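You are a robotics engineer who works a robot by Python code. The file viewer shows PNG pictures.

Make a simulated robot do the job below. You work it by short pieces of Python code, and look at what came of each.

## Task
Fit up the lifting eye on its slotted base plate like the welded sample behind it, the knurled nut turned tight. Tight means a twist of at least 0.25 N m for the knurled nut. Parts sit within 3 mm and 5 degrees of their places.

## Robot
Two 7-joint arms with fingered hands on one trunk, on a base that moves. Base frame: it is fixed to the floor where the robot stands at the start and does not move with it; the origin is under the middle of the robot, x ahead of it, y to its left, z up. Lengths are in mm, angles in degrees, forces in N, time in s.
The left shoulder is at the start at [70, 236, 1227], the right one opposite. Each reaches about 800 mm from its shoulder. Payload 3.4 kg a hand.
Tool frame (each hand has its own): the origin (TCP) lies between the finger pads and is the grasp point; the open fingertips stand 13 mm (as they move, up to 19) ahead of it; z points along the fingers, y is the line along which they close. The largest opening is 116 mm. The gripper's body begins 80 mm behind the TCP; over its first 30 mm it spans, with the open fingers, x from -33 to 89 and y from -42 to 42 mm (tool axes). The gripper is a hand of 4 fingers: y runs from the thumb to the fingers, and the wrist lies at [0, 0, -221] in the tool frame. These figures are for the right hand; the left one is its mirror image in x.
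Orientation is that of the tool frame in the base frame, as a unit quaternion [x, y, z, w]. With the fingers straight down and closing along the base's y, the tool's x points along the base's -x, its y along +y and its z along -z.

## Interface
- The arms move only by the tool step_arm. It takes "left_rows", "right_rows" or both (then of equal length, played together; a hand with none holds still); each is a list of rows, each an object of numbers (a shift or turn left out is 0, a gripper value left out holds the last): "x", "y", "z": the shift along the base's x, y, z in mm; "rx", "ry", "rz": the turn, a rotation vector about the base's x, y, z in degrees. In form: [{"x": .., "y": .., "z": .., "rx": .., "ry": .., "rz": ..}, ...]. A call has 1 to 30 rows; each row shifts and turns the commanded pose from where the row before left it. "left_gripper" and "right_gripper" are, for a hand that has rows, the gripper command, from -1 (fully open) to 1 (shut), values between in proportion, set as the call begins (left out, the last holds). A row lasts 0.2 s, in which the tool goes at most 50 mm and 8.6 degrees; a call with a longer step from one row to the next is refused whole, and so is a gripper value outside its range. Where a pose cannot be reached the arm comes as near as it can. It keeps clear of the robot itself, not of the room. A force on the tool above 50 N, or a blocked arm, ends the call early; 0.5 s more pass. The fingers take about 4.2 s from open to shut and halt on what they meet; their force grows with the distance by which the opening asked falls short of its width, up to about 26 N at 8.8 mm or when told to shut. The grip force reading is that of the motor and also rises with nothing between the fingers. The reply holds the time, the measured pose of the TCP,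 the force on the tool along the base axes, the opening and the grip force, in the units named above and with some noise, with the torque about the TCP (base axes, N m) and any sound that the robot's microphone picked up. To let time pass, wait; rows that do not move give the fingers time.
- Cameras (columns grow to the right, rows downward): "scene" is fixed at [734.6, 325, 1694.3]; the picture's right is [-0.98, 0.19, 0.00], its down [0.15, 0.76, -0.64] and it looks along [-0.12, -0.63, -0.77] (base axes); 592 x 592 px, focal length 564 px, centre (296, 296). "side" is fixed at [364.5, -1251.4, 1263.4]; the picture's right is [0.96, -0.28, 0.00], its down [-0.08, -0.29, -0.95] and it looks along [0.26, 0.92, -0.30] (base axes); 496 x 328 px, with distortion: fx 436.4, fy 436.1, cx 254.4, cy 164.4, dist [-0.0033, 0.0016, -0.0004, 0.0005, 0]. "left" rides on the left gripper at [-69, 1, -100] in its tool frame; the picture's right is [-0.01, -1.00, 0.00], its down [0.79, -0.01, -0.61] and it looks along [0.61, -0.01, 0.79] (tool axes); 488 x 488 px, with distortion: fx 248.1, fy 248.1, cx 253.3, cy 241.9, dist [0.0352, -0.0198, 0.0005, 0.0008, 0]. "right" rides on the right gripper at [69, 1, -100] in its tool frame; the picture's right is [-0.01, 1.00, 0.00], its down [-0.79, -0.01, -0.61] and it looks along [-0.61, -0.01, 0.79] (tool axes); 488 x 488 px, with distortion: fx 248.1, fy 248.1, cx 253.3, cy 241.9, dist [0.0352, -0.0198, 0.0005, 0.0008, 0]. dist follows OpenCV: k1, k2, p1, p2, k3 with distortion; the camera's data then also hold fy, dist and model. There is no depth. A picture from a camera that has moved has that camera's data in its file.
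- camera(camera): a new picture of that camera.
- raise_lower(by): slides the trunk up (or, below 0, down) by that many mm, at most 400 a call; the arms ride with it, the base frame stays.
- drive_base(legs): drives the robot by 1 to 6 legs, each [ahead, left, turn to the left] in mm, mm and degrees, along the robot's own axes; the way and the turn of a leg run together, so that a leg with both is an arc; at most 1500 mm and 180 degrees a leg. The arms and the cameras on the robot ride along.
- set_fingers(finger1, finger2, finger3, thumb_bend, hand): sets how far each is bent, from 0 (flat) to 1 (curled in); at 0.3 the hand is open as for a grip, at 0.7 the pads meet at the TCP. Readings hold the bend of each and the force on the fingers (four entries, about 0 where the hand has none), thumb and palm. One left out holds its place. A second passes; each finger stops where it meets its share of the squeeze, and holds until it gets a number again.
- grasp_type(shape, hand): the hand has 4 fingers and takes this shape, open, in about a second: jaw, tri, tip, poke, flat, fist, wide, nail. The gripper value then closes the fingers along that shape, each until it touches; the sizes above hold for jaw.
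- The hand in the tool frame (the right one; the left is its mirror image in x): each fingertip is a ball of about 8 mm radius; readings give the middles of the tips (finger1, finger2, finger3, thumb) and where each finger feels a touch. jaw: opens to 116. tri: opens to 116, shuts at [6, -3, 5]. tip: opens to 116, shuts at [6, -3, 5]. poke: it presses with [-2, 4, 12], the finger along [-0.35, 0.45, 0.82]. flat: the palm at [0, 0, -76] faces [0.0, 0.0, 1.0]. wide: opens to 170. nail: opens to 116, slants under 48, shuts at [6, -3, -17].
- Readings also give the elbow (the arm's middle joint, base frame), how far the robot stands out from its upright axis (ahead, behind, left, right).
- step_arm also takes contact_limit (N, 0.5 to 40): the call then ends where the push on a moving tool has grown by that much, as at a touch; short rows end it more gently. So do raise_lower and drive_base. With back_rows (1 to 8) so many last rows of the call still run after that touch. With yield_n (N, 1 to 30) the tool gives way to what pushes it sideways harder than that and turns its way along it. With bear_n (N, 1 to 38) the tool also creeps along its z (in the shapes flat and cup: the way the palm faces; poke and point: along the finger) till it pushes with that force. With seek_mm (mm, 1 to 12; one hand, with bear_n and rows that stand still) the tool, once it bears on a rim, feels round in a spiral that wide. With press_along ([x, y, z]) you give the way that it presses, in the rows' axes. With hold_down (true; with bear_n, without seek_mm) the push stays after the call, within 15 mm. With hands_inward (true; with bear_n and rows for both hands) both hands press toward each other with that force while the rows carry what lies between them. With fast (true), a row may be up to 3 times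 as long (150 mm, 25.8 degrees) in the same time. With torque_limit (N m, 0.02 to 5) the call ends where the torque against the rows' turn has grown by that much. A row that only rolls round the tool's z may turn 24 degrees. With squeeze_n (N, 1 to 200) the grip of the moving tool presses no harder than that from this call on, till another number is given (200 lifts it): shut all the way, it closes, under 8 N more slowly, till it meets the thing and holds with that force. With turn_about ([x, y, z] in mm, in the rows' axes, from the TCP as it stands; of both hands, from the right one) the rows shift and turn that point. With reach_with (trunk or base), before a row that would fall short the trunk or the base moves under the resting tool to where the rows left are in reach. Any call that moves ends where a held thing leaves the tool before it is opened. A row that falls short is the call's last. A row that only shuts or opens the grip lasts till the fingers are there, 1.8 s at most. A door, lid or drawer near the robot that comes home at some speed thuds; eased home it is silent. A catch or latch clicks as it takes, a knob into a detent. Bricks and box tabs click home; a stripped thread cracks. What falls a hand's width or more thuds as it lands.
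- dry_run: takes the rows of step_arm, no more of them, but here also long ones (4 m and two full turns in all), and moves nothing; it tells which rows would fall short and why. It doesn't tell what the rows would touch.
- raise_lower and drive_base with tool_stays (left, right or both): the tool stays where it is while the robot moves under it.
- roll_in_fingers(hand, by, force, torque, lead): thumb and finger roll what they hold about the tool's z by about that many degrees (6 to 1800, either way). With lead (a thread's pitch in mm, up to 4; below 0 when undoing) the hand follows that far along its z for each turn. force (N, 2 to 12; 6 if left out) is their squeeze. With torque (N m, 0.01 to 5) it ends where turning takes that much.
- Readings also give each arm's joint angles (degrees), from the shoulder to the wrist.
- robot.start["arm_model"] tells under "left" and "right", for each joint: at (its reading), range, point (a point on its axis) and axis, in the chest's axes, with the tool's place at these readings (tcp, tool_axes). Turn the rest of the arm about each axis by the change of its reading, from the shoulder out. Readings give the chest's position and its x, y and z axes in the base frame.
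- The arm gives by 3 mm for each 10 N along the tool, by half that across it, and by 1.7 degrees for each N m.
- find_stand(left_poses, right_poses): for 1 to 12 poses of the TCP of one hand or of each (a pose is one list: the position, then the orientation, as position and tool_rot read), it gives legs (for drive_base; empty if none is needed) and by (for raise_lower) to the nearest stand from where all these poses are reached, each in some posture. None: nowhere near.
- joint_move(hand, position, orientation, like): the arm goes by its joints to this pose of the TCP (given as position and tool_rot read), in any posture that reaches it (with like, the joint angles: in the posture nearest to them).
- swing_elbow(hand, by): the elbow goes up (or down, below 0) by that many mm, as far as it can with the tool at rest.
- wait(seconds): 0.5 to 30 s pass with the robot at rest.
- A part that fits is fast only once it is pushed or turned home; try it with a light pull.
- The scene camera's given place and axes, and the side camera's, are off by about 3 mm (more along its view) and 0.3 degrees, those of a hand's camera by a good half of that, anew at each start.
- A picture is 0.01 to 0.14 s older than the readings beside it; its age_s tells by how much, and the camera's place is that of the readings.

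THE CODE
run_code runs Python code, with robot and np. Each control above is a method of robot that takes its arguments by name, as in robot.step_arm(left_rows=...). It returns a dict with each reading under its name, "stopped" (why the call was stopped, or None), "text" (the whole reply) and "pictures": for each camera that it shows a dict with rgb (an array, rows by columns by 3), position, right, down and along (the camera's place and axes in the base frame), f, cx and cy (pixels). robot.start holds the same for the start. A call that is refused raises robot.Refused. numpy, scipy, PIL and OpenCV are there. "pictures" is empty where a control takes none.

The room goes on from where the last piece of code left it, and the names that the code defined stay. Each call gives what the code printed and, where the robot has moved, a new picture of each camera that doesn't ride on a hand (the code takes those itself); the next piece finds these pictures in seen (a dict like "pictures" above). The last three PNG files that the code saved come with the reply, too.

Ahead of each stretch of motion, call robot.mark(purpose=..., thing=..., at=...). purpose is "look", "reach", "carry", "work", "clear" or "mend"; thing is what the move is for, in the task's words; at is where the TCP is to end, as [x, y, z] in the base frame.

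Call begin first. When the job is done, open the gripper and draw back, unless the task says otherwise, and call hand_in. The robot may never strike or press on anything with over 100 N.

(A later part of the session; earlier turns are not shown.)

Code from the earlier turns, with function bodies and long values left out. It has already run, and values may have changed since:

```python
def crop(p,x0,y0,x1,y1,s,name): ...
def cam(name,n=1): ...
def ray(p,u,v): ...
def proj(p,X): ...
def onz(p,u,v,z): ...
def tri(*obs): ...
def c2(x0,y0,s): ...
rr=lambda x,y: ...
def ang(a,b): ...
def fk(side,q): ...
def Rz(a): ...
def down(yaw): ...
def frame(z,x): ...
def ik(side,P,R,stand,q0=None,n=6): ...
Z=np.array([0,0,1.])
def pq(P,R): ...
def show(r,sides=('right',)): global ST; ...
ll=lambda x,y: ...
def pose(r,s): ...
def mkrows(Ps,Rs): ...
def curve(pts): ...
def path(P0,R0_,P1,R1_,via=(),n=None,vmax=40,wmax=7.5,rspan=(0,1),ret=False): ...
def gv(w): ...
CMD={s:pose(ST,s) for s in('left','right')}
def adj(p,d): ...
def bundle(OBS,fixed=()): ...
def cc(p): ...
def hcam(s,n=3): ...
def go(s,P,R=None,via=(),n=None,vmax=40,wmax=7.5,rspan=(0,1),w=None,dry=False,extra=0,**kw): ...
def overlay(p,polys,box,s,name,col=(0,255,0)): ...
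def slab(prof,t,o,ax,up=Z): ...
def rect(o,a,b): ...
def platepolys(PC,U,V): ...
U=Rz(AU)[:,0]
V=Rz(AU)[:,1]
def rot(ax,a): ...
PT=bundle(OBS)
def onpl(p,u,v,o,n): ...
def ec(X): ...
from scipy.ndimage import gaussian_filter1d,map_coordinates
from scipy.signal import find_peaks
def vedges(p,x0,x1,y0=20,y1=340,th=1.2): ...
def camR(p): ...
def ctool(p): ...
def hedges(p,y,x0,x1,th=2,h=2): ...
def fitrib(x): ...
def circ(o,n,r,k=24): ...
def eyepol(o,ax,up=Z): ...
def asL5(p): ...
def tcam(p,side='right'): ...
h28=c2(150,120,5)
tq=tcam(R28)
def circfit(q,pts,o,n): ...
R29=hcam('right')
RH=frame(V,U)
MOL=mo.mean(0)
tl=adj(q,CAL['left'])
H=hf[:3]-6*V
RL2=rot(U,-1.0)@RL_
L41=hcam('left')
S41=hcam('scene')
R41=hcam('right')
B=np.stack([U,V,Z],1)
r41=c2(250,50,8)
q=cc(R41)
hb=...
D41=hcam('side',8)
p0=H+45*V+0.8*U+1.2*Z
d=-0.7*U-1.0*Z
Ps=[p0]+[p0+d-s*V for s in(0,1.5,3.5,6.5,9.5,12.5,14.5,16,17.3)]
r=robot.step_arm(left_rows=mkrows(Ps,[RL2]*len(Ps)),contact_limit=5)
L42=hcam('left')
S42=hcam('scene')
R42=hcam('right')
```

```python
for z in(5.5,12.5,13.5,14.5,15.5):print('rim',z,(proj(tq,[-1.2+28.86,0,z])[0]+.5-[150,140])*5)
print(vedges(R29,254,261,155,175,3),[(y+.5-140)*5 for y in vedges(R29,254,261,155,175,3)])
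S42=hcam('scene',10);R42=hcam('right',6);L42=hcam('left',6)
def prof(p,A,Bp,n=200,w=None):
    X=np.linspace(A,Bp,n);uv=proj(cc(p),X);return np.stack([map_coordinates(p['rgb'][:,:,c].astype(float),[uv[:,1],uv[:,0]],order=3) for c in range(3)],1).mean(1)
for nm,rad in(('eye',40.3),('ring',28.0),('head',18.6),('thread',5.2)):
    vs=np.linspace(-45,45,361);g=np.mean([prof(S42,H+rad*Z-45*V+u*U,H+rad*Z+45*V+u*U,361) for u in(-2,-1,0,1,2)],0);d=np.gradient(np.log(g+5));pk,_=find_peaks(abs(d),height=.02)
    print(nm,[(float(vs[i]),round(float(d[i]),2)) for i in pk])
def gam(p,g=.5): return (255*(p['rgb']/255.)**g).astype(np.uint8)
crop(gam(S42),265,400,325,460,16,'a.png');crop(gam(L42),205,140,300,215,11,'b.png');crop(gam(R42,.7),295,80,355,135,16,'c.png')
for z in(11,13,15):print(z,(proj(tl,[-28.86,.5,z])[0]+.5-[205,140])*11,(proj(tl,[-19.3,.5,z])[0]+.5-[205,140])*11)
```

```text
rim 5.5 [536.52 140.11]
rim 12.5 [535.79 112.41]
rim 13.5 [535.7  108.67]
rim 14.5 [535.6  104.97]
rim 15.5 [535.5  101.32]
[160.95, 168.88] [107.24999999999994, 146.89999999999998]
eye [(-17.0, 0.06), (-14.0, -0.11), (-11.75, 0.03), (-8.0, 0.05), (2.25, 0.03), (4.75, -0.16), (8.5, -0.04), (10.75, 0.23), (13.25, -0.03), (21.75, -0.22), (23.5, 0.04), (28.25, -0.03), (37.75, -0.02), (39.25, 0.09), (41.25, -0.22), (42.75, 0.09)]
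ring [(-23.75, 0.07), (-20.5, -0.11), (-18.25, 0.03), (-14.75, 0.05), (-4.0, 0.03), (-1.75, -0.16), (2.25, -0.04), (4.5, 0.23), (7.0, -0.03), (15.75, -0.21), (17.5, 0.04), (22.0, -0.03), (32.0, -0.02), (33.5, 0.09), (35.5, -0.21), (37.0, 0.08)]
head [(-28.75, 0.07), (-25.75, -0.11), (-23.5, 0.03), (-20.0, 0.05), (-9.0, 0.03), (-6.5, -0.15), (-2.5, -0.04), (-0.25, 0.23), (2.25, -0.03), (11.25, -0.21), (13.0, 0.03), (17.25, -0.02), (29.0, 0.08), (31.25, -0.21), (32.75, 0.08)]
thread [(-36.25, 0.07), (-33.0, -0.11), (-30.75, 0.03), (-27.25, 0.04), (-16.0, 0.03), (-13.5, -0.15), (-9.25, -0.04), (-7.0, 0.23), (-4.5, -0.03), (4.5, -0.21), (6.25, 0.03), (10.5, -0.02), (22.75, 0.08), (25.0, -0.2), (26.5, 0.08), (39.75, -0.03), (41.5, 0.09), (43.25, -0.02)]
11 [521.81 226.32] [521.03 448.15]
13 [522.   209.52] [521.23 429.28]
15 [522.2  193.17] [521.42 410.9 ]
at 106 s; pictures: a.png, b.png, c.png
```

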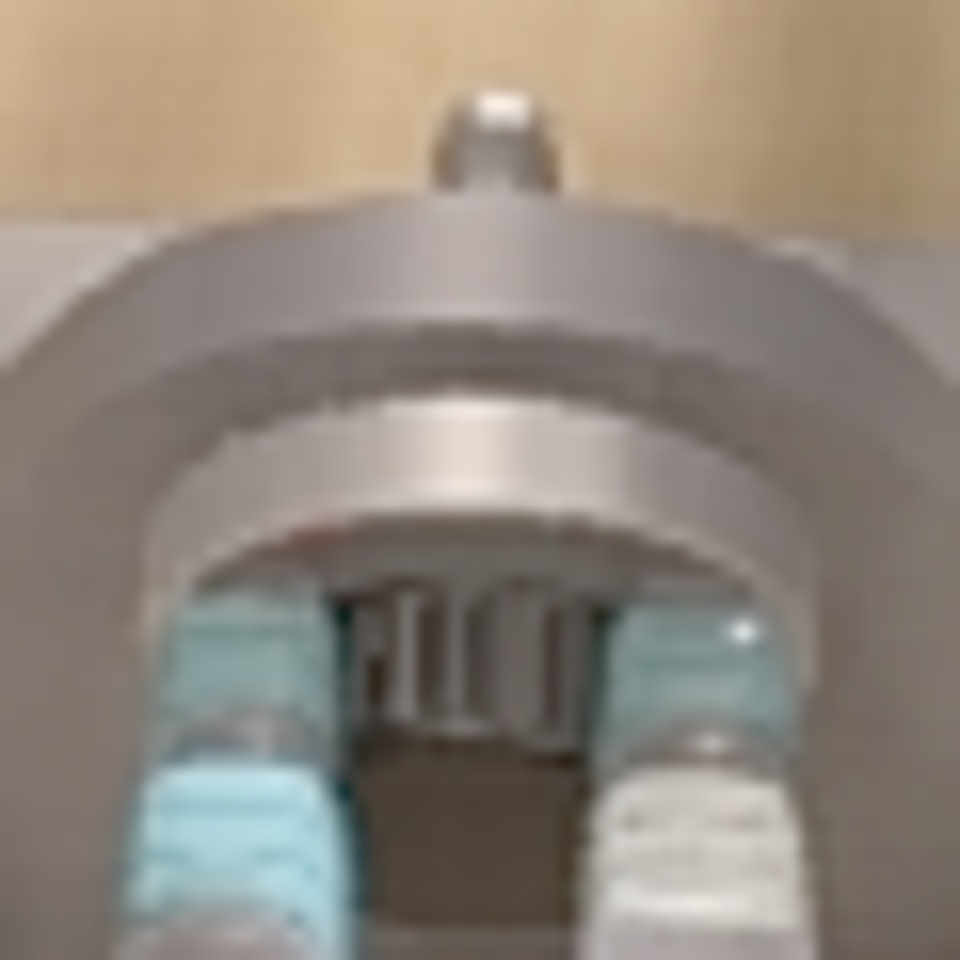

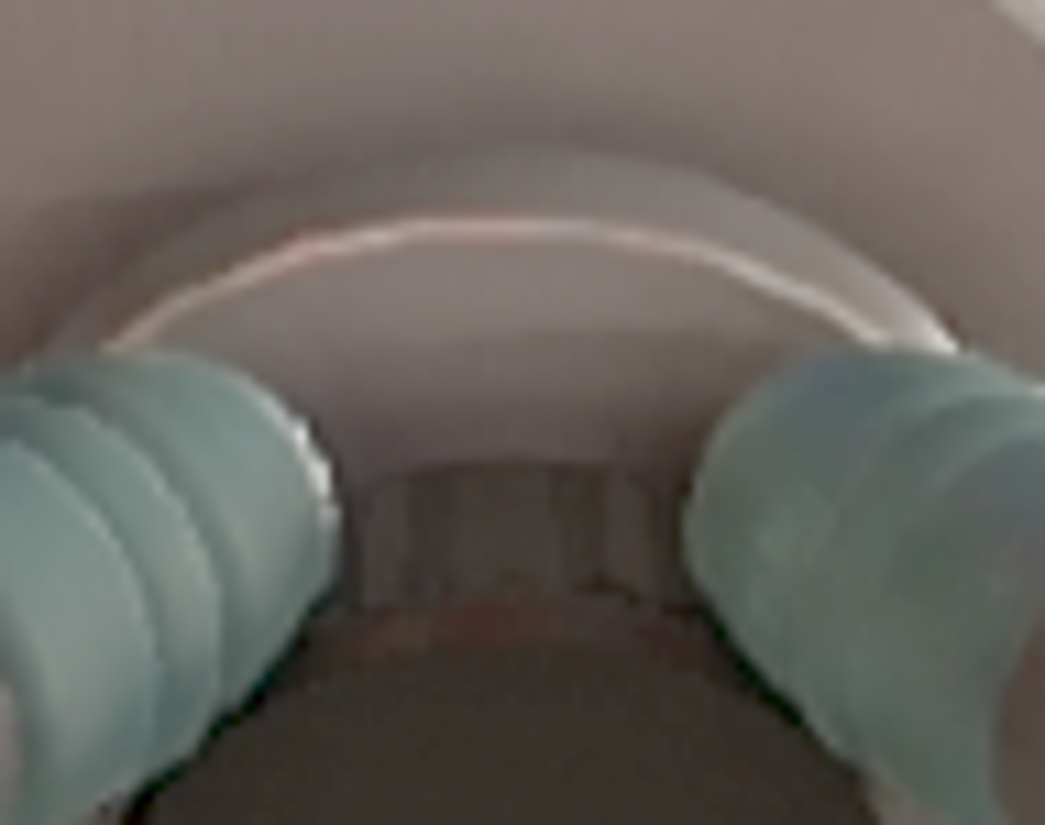

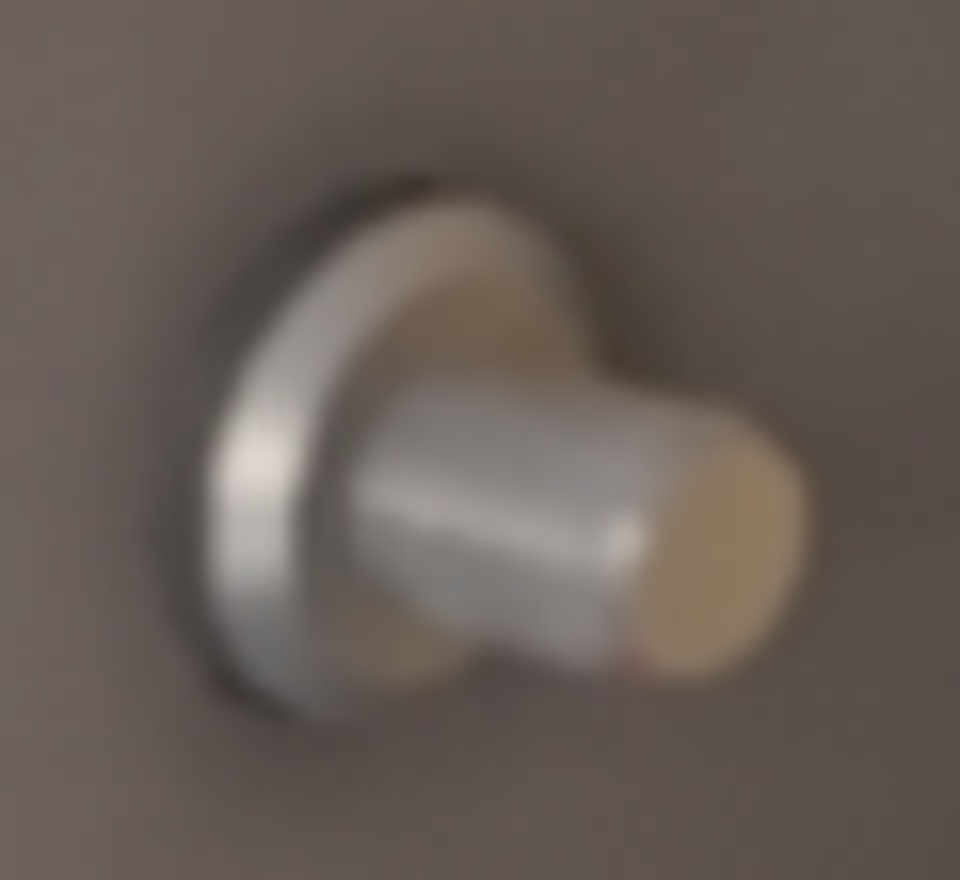

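```python
w1=PT['w1'];hv=np.array([w1[0],w1[1],882.])
robot.mark(purpose='reach',thing='second ring (cheek washer)',at=[float(w1[0]),float(w1[1]),864])
r=go('right',hv,down(167.25),via=[hv+[15,10,110]],rspan=(0,.85))
R43=hcam('right');crop(R43,150,100,370,320,5,'a.png');print(ctool(R43)[0]-hv,r['chest position'],r['left_position'],r['left_wrist_force'])
```

```text
t 109.7 stopped None
right P [480.6, -414.9, 881.6] q [0.994, -0.11, -0.001, 0.0] F [-1.0, -0.5, 0.4] T [0.0, 0.03, -0.01] w 58.1 g 0.2
   ff [0.1, 0.1, 0.0, 0.0, 0.0, 0.0] tips [[18.1, 36.7, 4.9], [-18.7, 36.9, 5.3], [-19.4, -37.0, 4.5], [18.9, -37.4, 5.5]] j [45.9, 96.9, -75.1, 133.7, -107.3, 65.9, -50.9] el [222.6, -513.6, 1236.6]
   left_touch: [[-14.0, 12.1, 4.4], [14.9, 11.8, 4.8], [14.2, -12.5, 3.7], [-15.2, -12.7, 4.1]] | right joints allow a turn about the tool's z of: [220.0, -120.0]
   err [ 0.43 -0.   -0.4 ] [0.01 0.11 0.12]
[ 2.14 -2.37  1.09] [284.6, -0.4, 1226.5] [672.8, -2.7, 970.9] [0.9, 3.6, 1.3]
at 110 s; pictures: scene, side, a.png
```

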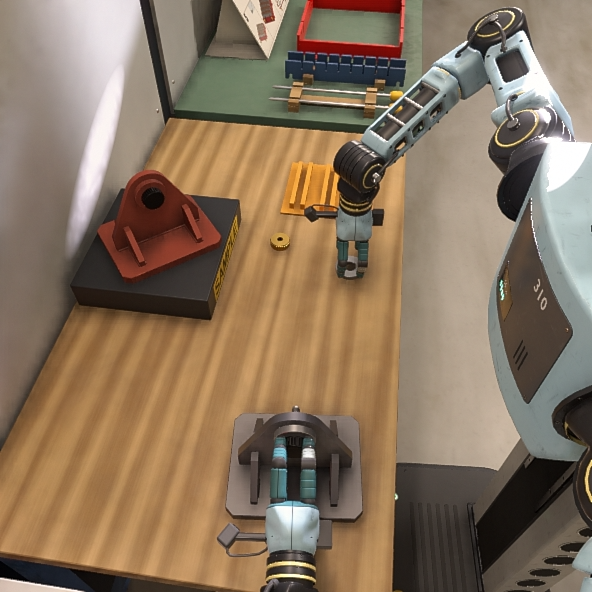

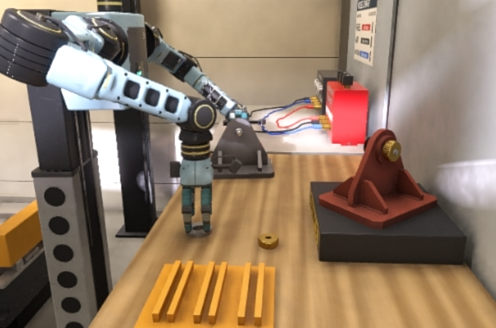

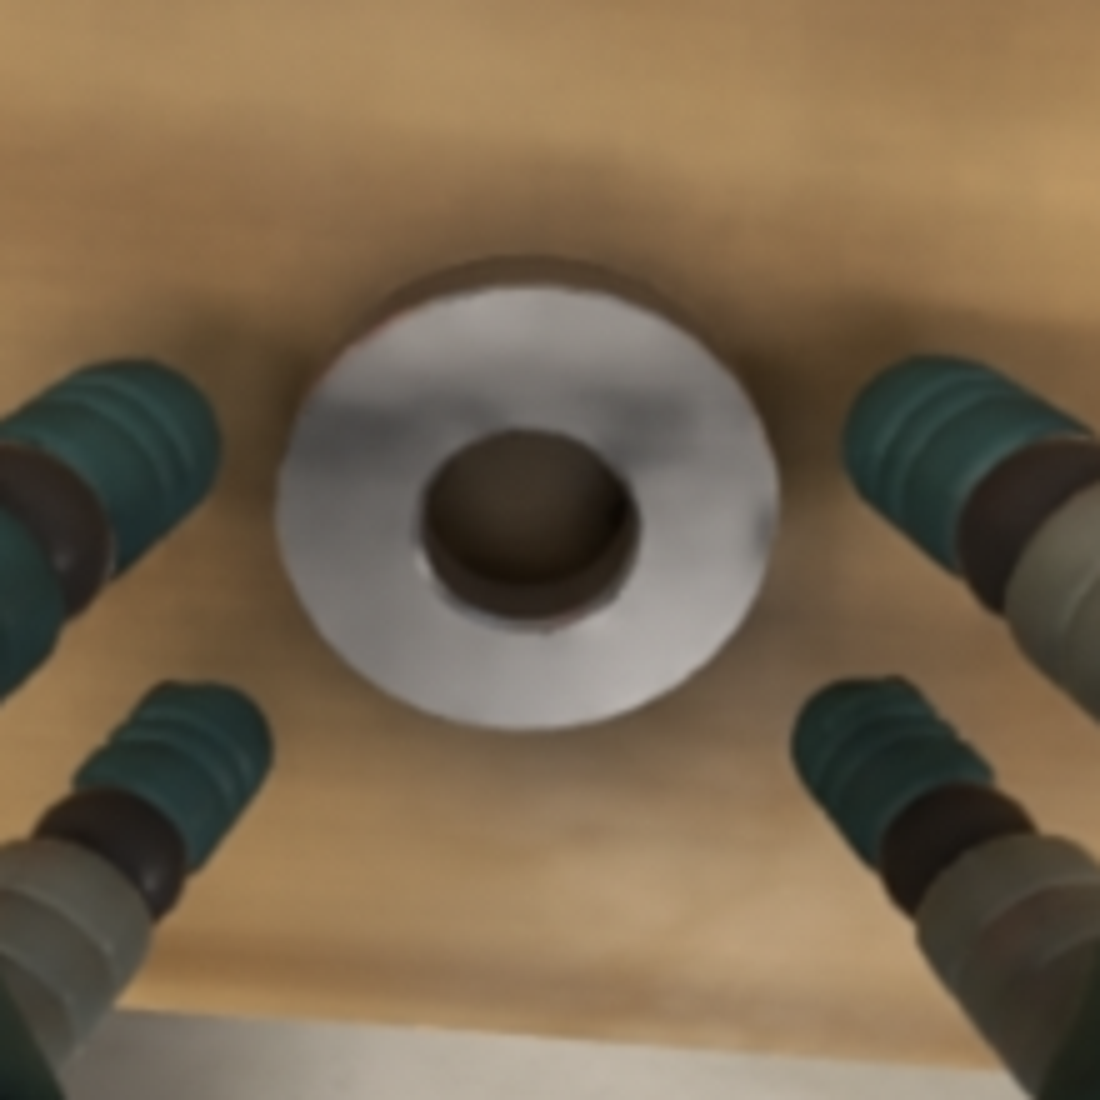

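```python
h43=c2(150,100,5)
c=circfit(tq,[h43(*a) for a in[(277,505),(781,495),(527,285),(527,732),(345,350),(710,355),(350,665),(705,662)]],[0,0,23.6],Z);print(c)
d=down(167.25)@[c[0]+1.2,c[1],0];print(d)
rows=[dict(z=-z) for z in(4,4,4,2.5,2,1.5,1.5,1.5,1.5)];rows[0].update(x=float(d[0]),y=float(d[1]))
r=robot.step_arm(right_rows=rows,contact_limit=2.5);show(r)
if r['stopped']:
    r=robot.step_arm(right_rows=[dict(z=0)]*5,right_gripper=1,squeeze_n=9,bear_n=3);show(r,('right','left'))
R44=hcam('right');crop(R44,150,120,370,320,5,'b.png');print(ctool(R44)[0])
```

```text
[-2.25 -0.86 23.6  28.9 ]
[-0.84  1.07  0.  ]
t 112.1 stopped stopped in row 9 (right hand): the force on the tool changed by as much as was asked; the commanded pose now lies on the row's line, as far along as the tool got
right P [481.2, -412.3, 863.6] q [0.994, -0.11, -0.001, 0.001] F [-1.2, -0.2, 2.2] T [-0.03, 0.04, 0.01] w 58.2 g 0.0
   ff [0.4, 0.9, 0.0, 0.0, 0.0, 0.1] tips [[18.1, 36.7, 4.9], [-18.7, 36.9, 5.3], [-19.4, -37.0, 4.5], [19.1, -36.4, 4.4]] j [43.9, 94.5, -76.5, 132.0, -110.7, 64.2, -49.3] el [229.4, -514.9, 1226.2]
   left_touch: [[-14.2, 12.2, 4.5], [14.4, 12.6, 3.7], [13.9, -11.8, 4.6], [-14.2, -13.3, 3.6]] | right_touch: [[18.5, 41.7, 14.2], [-18.6, 40.9, 13.1], -, -] | right joints allow a turn about the tool's z of: [220.0, -120.0] | stopped in row 9 (right hand): the force on the tool changed by as much as was asked; the commanded pose now lies on the row's line, as far along as the tool got
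t 115.2 stopped None
right P [481.1, -412.6, 863.6] q [0.994, -0.11, -0.001, -0.001] F [0.0, -0.9, 3.2] T [0.05, 0.04, -0.03] w 40.2 g 9.0
   ff [9.5, 7.6, 11.0, 0.0, 7.0, 0.1] tips [[19.0, 29.4, 4.3], [-18.9, 30.0, 3.9], [-19.5, -28.5, 4.1], [18.5, -26.5, 4.5]] j [43.8, 94.6, -76.4, 131.9, -110.4, 64.0, -49.6] el [229.4, -514.9, 1226.2]
left P [673.5, -2.9, 969.9] q [-0.077, -0.698, 0.707, 0.077] F [0.9, 1.3, -0.4] T [0.02, 0.01, -0.01] w 18.1 g 10.2
   ff [11.7, 13.2, 12.9, 0.1, 11.6, 0.1] tips [[-19.2, 14.9, 4.2], [19.2, 14.5, 3.5], [18.7, -14.4, 4.2], [-19.0, -15.0, 3.8]] j [39.8, 66.6, -79.0, 103.7, -3.1, 52.1, -128.5] el [560.8, 418.6, 1127.1]
   left_mean force: [0.7, 1.6, -0.08] | left_touch: [[-13.7, 12.0, 3.8], [15.2, 11.9, 4.5], [13.9, -11.2, 4.3], [-14.2, -11.2, 3.8]] | right_mean force: [0.15, -0.82, 3.22] | right_touch: [[17.0, 25.3, 4.9], [-14.5, 25.9, 4.8], [-16.4, -25.1, 6.3], [15.9, -21.2, 4.3]] | right joints allow a turn about the tool's z of: [220.0, -120.0]
[ 481.98 -413.05  862.53]
at 115 s; pictures: scene, side, b.png
```

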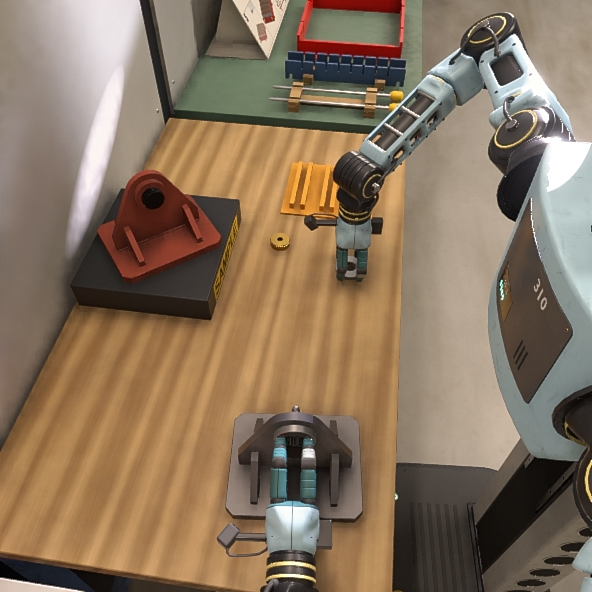

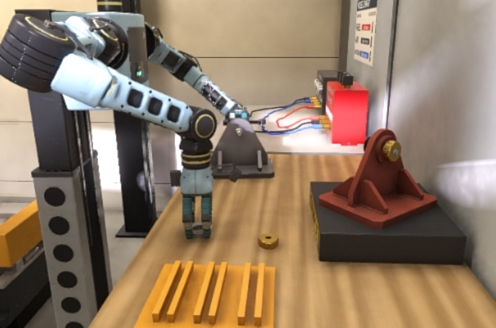

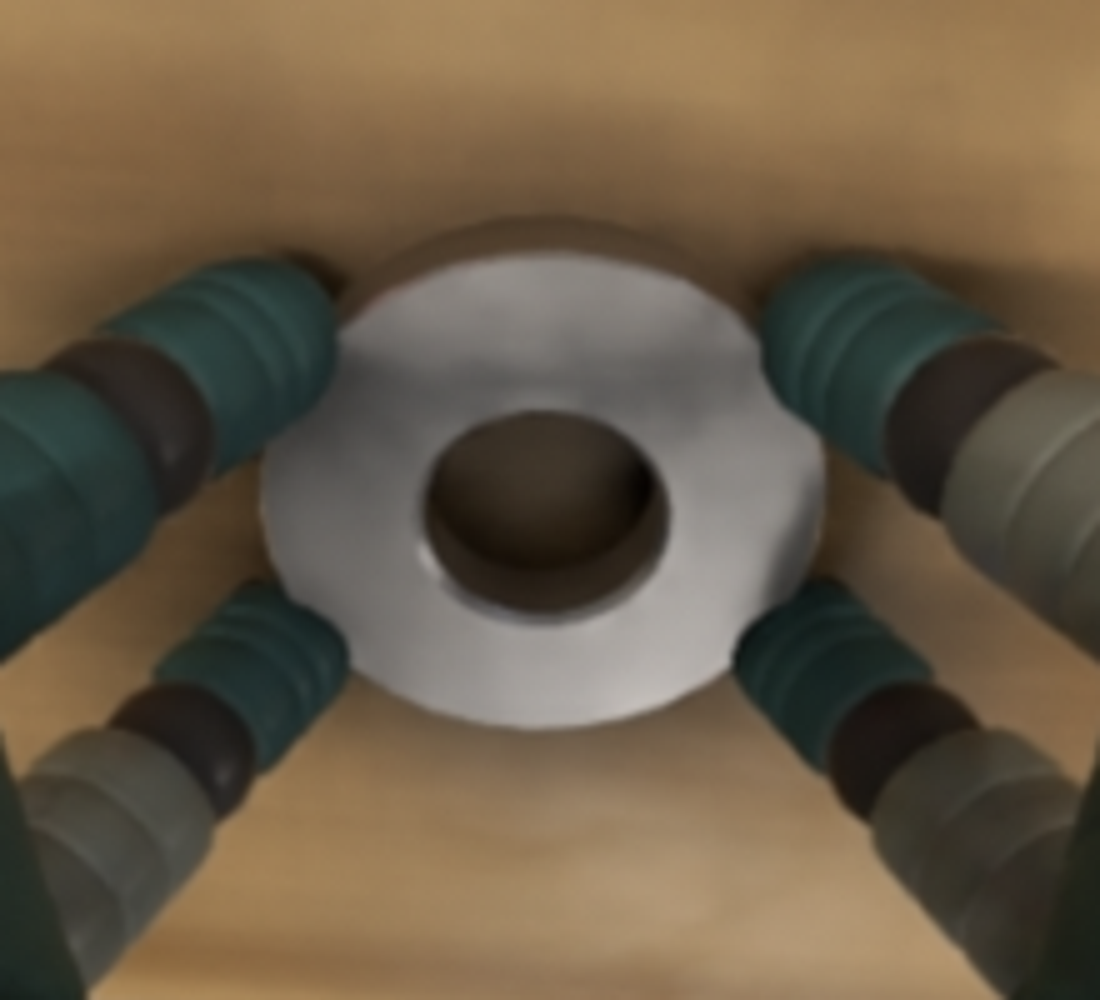

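```python
c=circfit(tq,[h28(*a) for a in[(262,490),(826,485),(543,251),(543,730),(390,694),(700,685)]],[0,0,4.0],Z);print(c)
CMD['right']=(np.array([481.3,-412.8,862.6]),down(167.35))
RH2=rot(U,.5)@RH
tg=H-60*V+0.7*U+0.3*Z
robot.mark(purpose='carry',thing='second ring, onto the pin',at=(H-21.5*V).tolist())
p0=CMD['right'][0];kw=dict(via=[p0+45*Z,p0+115*Z+40*U+40*V,tg-70*V+4*Z],rspan=(.1,.92),vmax=32,wmax=7)
t=robot.dry_run(right_rows=path(*CMD['right'],tg,RH2,**kw))['text'];print(t)
if t.startswith('every'):
    r=go('right',tg,RH2,**kw)
    R45=hcam('right');S45=hcam('scene');L45=hcam('left');crop(R45,150,120,370,320,5,'a.png');crop(S45,255,370,335,460,11,'b.png');print((ctool(R45)[0]-H)@B,r['chest position'],r['left_position'],r['left_wrist_force'])
```

```text
[-1.63  0.6   4.   28.8 ]
every row is in reach
right fingertips at the last pose, as now bent (base frame): [[673.0, -88.0, 941.0], [636.0, -80.0, 940.0], [636.0, -80.0, 998.0], [673.0, -89.0, 996.0]]
t 119.5 stopped None
right P [654.5, -88.0, 971.3] q [-0.7, 0.078, -0.076, 0.706] F [0.4, 0.0, -1.3] T [-0.02, 0.01, 0.01] w 40.0 g 9.1
   ff [8.6, 8.1, 8.2, 0.0, 6.7, 0.0] tips [[19.0, 29.4, 4.3], [-18.9, 30.0, 3.9], [-19.2, -28.2, 5.1], [18.5, -26.5, 4.5]] j [33.8, 48.5, -68.7, 101.7, -22.2, 43.1, -112.7] el [360.5, -457.2, 1062.2]
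   left_touch: [[-14.4, 11.6, 3.6], [14.9, 11.5, 5.3], [14.2, -12.1, 4.7], [-13.7, -12.2, 3.7]] | right_touch: [[16.9, 23.8, 4.2], [-14.9, 26.3, 4.6], [-16.3, -23.1, 4.9], [16.1, -21.3, 3.8]] | right joints allow a turn about the tool's z of: [340.0, -80.0]
   err [0.74 0.44 1.27] [0.01 0.22 0.25]
[  3.28 -58.06  -1.59] [285.7, -0.8, 1226.3] [673.7, -2.5, 969.9] [1.3, 1.1, 0.3]
at 119 s; pictures: scene, side, a.png, b.png
```

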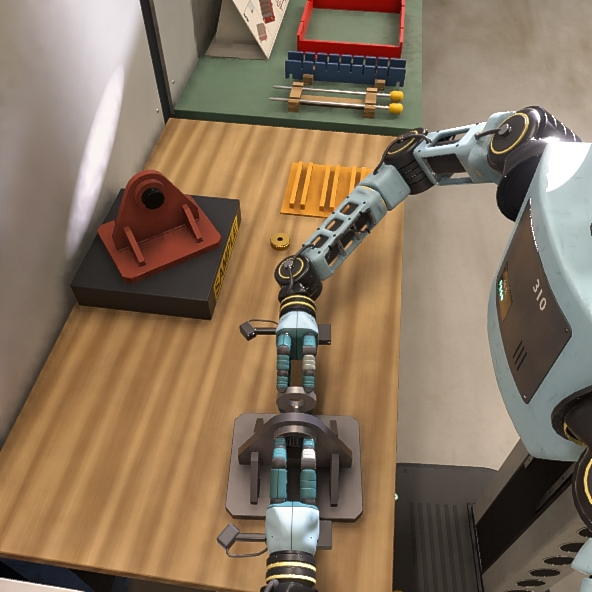

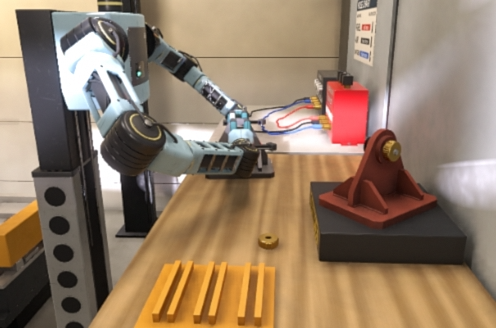

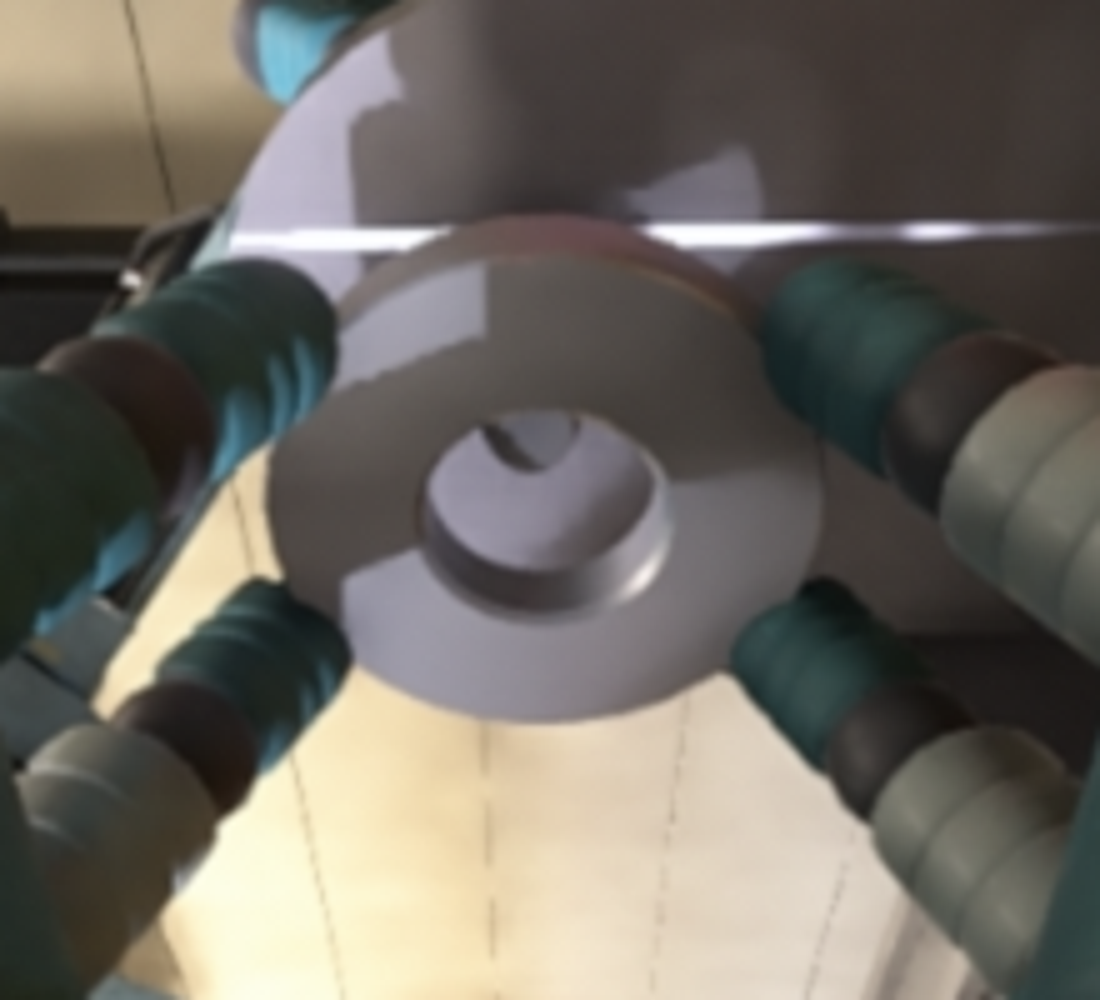

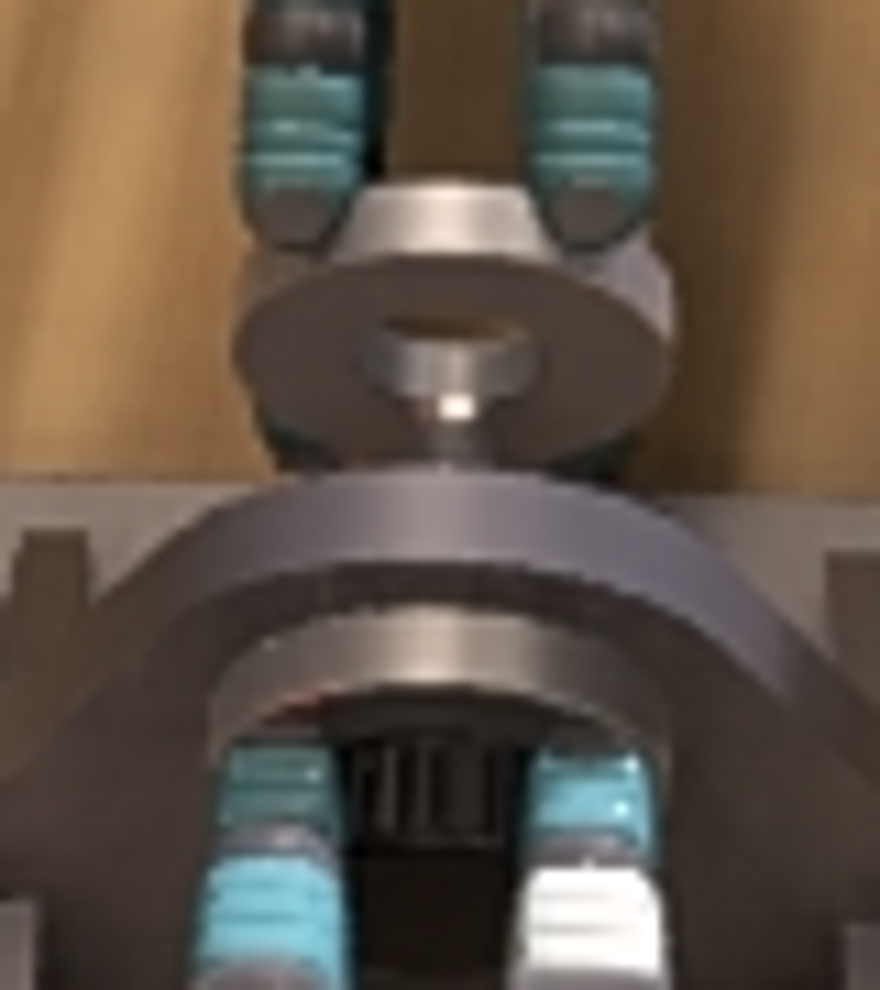

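```python
print(circfit(tq,[h28(*a) for a in[(483,432),(505,463),(535,472),(563,458),(580,425)]],[0,0,21.5],Z))
p0=CMD['right'][0]
r=go('right',p0+28*V+0.9*Z,n=5)
R46=hcam('right');S46=hcam('scene');crop(gam(R46,.8),200,165,320,285,9,'a.png');crop(S46,255,370,335,460,11,'b.png');print((ctool(R46)[0]-H)@B,(R46['tool'][0]-H)@B)
```

```text
[-0.29 -0.38 21.5   5.5 ]
t 121.2 stopped None
right P [659.6, -60.9, 969.3] q [-0.7, 0.078, -0.076, 0.706] F [0.9, 0.1, -2.6] T [0.02, 0.02, 0.01] w 40.1 g 8.9
   ff [8.8, 8.5, 9.6, 0.0, 7.1, 0.0] tips [[19.1, 29.6, 5.1], [-19.2, 31.6, 3.5], [-19.0, -26.5, 3.9], [17.8, -25.9, 4.0]] j [34.7, 44.5, -70.1, 101.3, -24.1, 39.7, -111.4] el [375.5, -447.1, 1053.2]
   left_touch: [[-14.2, 11.4, 3.5], [15.6, 11.6, 5.1], [13.7, -11.9, 3.9], [-14.6, -12.0, 3.7]] | right_touch: [[17.2, 25.5, 5.3], [-15.7, 25.2, 3.4], [-15.6, -22.2, 4.8], [14.8, -21.3, 4.2]] | right joints allow a turn about the tool's z of: [340.0, -80.0]
   err [-0.34  0.23 -1.63] [0.01 0.22 0.25]
[  1.42 -31.88  -0.49] [  0.32 -31.85  -0.43]
at 121 s; pictures: scene, side, a.png, b.png
```

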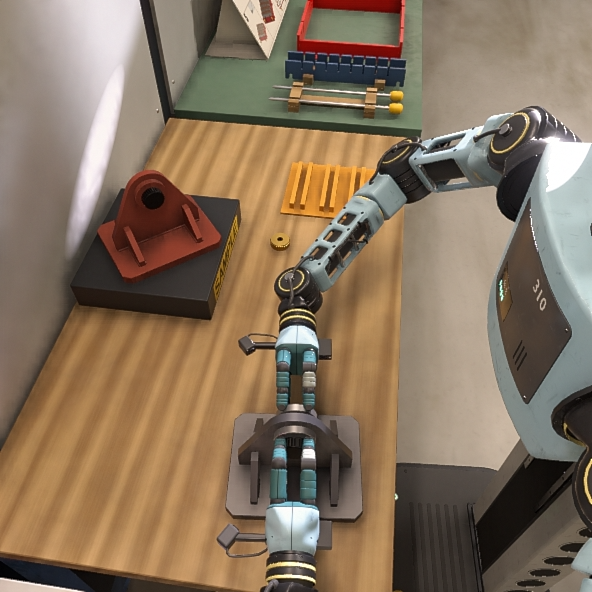

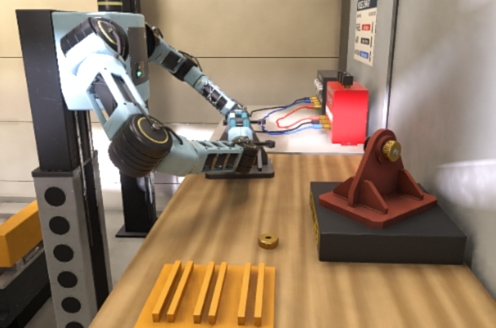

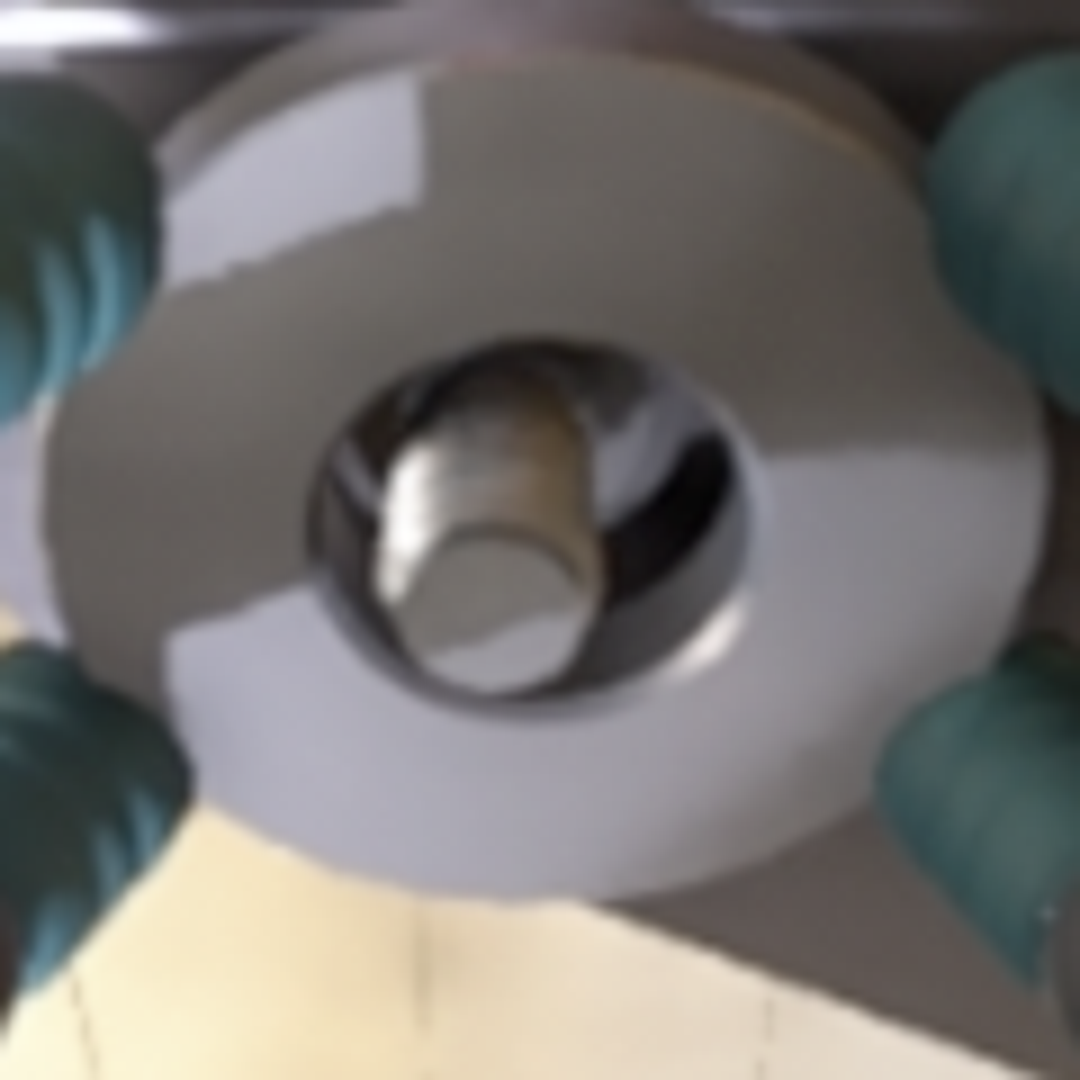

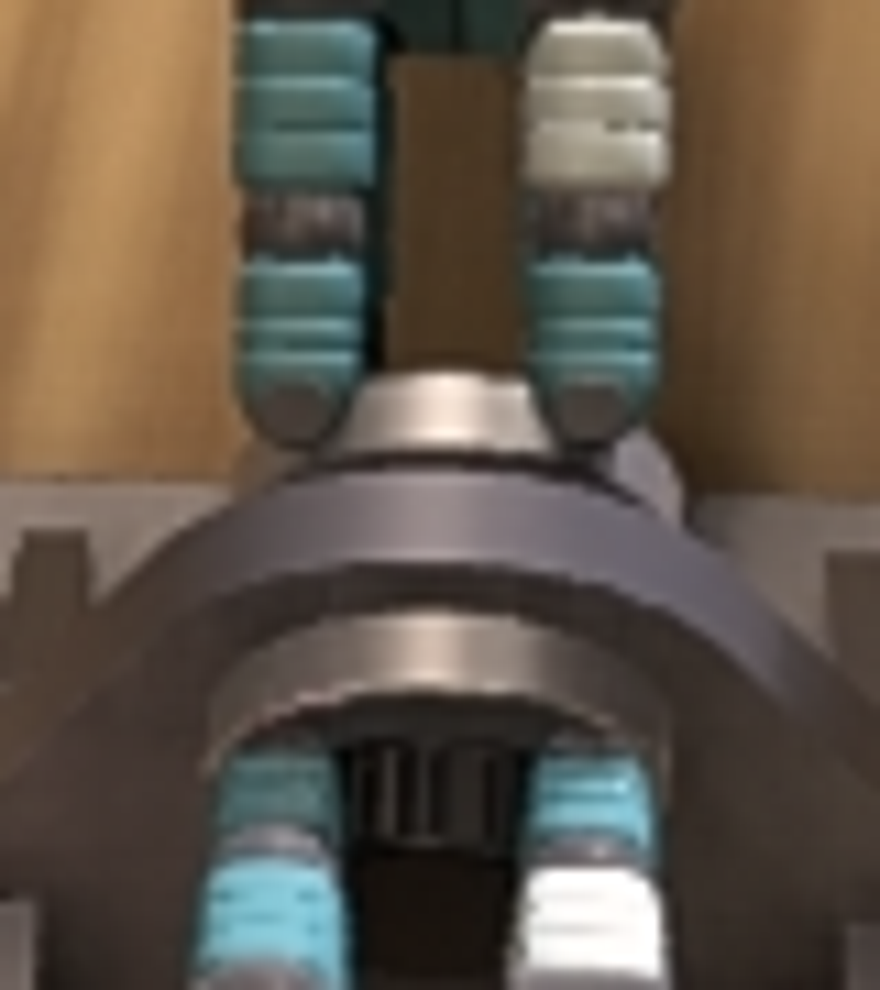

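```python
h46=c2(200,165,9)
ro=circfit(tq,[h46(*a) for a in[(43,490),(1049,480),(540,55),(510,905),(280,853),(780,853),(800,115)]],[0,0,4.0],Z)
for z in(-7,-6,-5):tp=circfit(tq,[h46(*a) for a in[(396,615),(585,608),(488,530),(490,693)]],[0,0,z],Z);print(tp)
tp=circfit(tq,[h46(*a) for a in[(396,615),(585,608),(488,530),(490,693)]],[0,0,-6],Z)
print(ro);d=RH2@[tp[0]-ro[0],tp[1]-ro[1],0];print(d@B)
p0=CMD['right'][0];Ps=[p0]+[p0+d*f+s*V for f,s in((.7,.5),(1,1.5),(1,3),(1,5),(1,7),(1,8.5),(1,10),(1,11))]
r=robot.step_arm(right_rows=mkrows(Ps,[RH2]*len(Ps)),contact_limit=3);show(r,('right','left'))
CMD['right']=(Ps[-1],RH2) if not r['stopped'] else (pose(r,'right')[0],RH2)
R47=hcam('right');S47=hcam('scene',6);crop(gam(R47,.8),200,165,320,285,9,'a.png');crop(S47,255,370,335,460,11,'b.png');print((ctool(R47)[0]-H)@B,(R47['tool'][0]-H)@B)
```

```text
[ 0.79 -1.4  -7.    5.12]
[ 0.08 -1.4  -6.    5.18]
[-0.62 -1.4  -5.    5.23]
[-1.86  1.54  4.   28.57]
[ 1.95 -0.03  2.94]
t 123.2 stopped stopped in row 8 (right hand): the force on the tool changed by as much as was asked; the commanded pose now lies on the row's line, as far along as the tool got
right P [664.5, -53.8, 973.7] q [-0.7, 0.078, -0.076, 0.706] F [-0.9, -1.8, -2.9] T [-0.04, 0.04, 0.02] w 40.2 g 9.2
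   ff [9.4, 8.8, 9.8, 0.0, 6.5, 0.0] tips [[19.1, 29.6, 5.1], [-19.2, 31.6, 3.5], [-19.0, -26.5, 3.9], [18.0, -24.7, 4.2]] j [35.5, 43.5, -70.3, 101.1, -24.7, 39.0, -110.3] el [375.1, -442.6, 1054.9]
left P [672.2, -1.6, 970.4] q [-0.077, -0.698, 0.707, 0.077] F [-0.3, 2.3, 1.1] T [0.01, -0.02, -0.01] w 19.1 g 11.2
   ff [12.4, 12.9, 13.1, 0.0, 11.9, 0.1] tips [[-18.7, 14.4, 2.6], [19.2, 14.5, 3.5], [18.7, -14.4, 4.2], [-19.6, -14.5, 3.1]] j [39.7, 66.8, -78.9, 103.8, -3.0, 52.2, -128.5] el [560.8, 418.6, 1127.1]
   left_touch: [[-14.5, 12.0, 3.6], [13.9, 12.2, 3.8], [13.4, -12.3, 4.4], [-14.0, -12.3, 3.3]] | right_touch: [[17.2, 25.1, 4.6], [-15.2, 26.2, 4.0], [-16.6, -22.3, 3.6], [14.5, -21.4, 4.0]] | right joints allow a turn about the tool's z of: [340.0, -80.0] | stopped in row 8 (right hand): the force on the tool changed by as much as was asked; the commanded pose now lies on the row's line, as far along as the tool got
[  5.11 -23.95   2.23] [  3.53 -23.84   3.97]
at 123 s; pictures: scene, side, a.png, b.png
```

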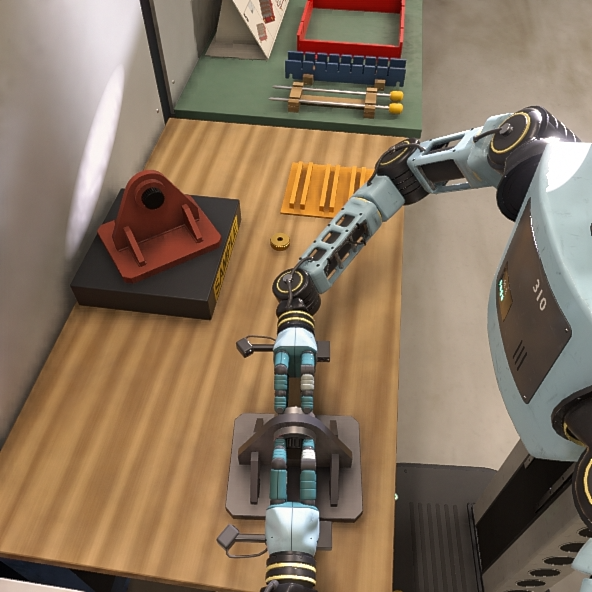

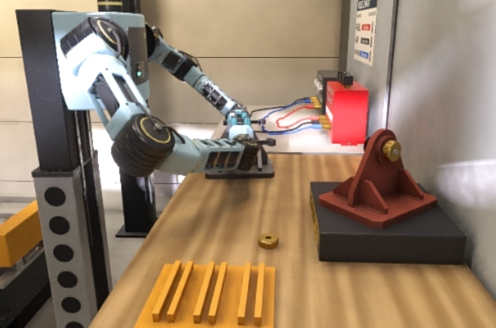

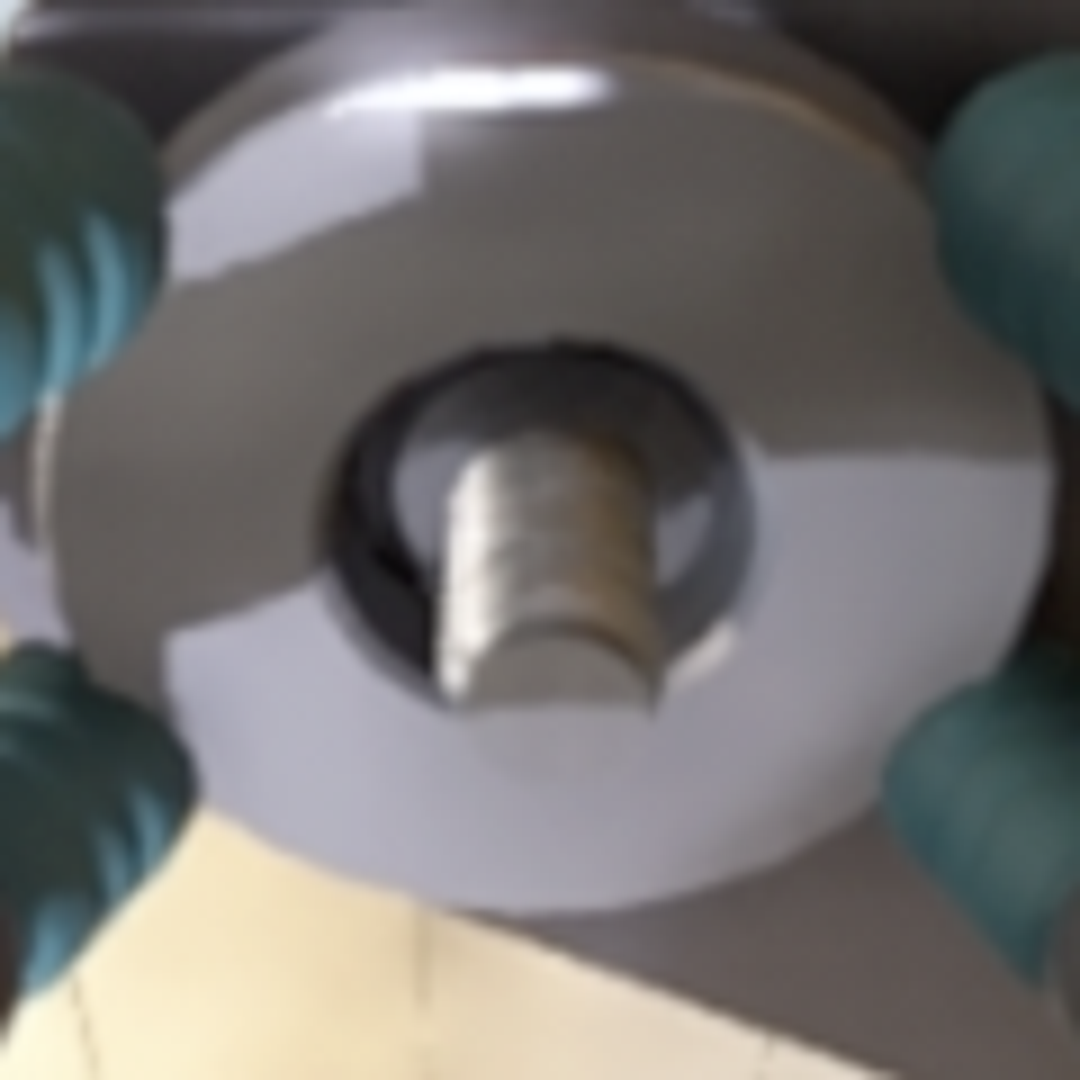

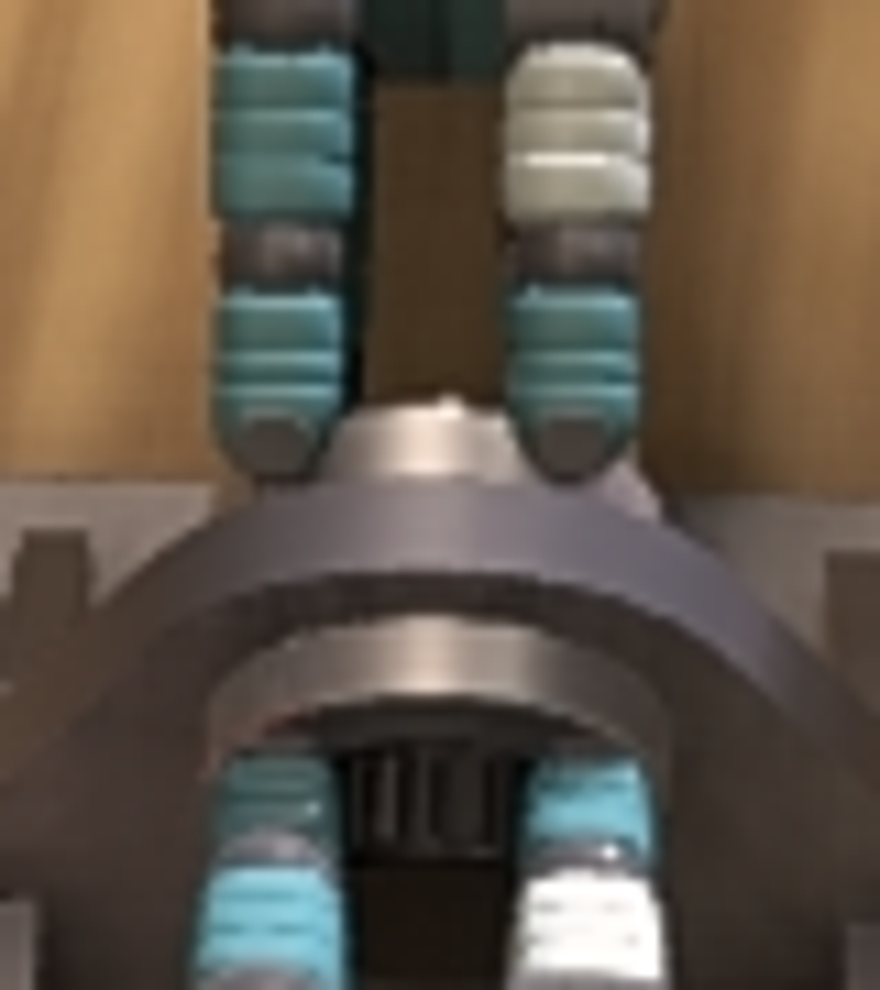

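```python
ro=circfit(tq,[h46(*a) for a in[(52,500),(1055,490),(560,55),(520,912),(280,856),(790,856),(800,112)]],[0,0,4.0],Z);print(ro)
for z in(-13,-12,-11,-10):print(circfit(tq,[h46(*a) for a in[(458,705),(655,705),(556,626),(556,790)]],[0,0,z],Z),circfit(tq,[h46(*a) for a in[(392,485),(420,400),(432,570),(715,505),(670,580),(550,352)]],[0,0,z+21.7],Z))
s47=c2(255,370,11)
for nm,a,z in(('ring top',(428,440),28),('fingers',(427,380),30),('tip',(452,400),6),('ring1',(440,700),10),('eye',(440,520),40)):print(nm,(onz(cc(S47),*s47(*a),H[2]+z)-H)@B)
```

```text
[-2.16  1.95  4.   28.72]
[ -1.03   1.95 -13.     5.17] [-1.43  2.37  8.7   9.5 ]
[ -1.81   1.99 -12.     5.22] [-2.05  2.4   9.7   9.59]
[ -2.58   2.02 -11.     5.28] [-2.68  2.44 10.7   9.67]
[ -3.36   2.06 -10.     5.34] [-3.31  2.47 11.7   9.76]
ring top [  2.2  -17.18  28.  ]
fingers [  2.55 -24.43  30.  ]
tip [ -0.26 -34.85   6.  ]
ring1 [-0.05  8.89 10.  ]
eye [ 0.16  0.01 40.  ]
at 123 s; pictures: none, as the robot has not moved
```

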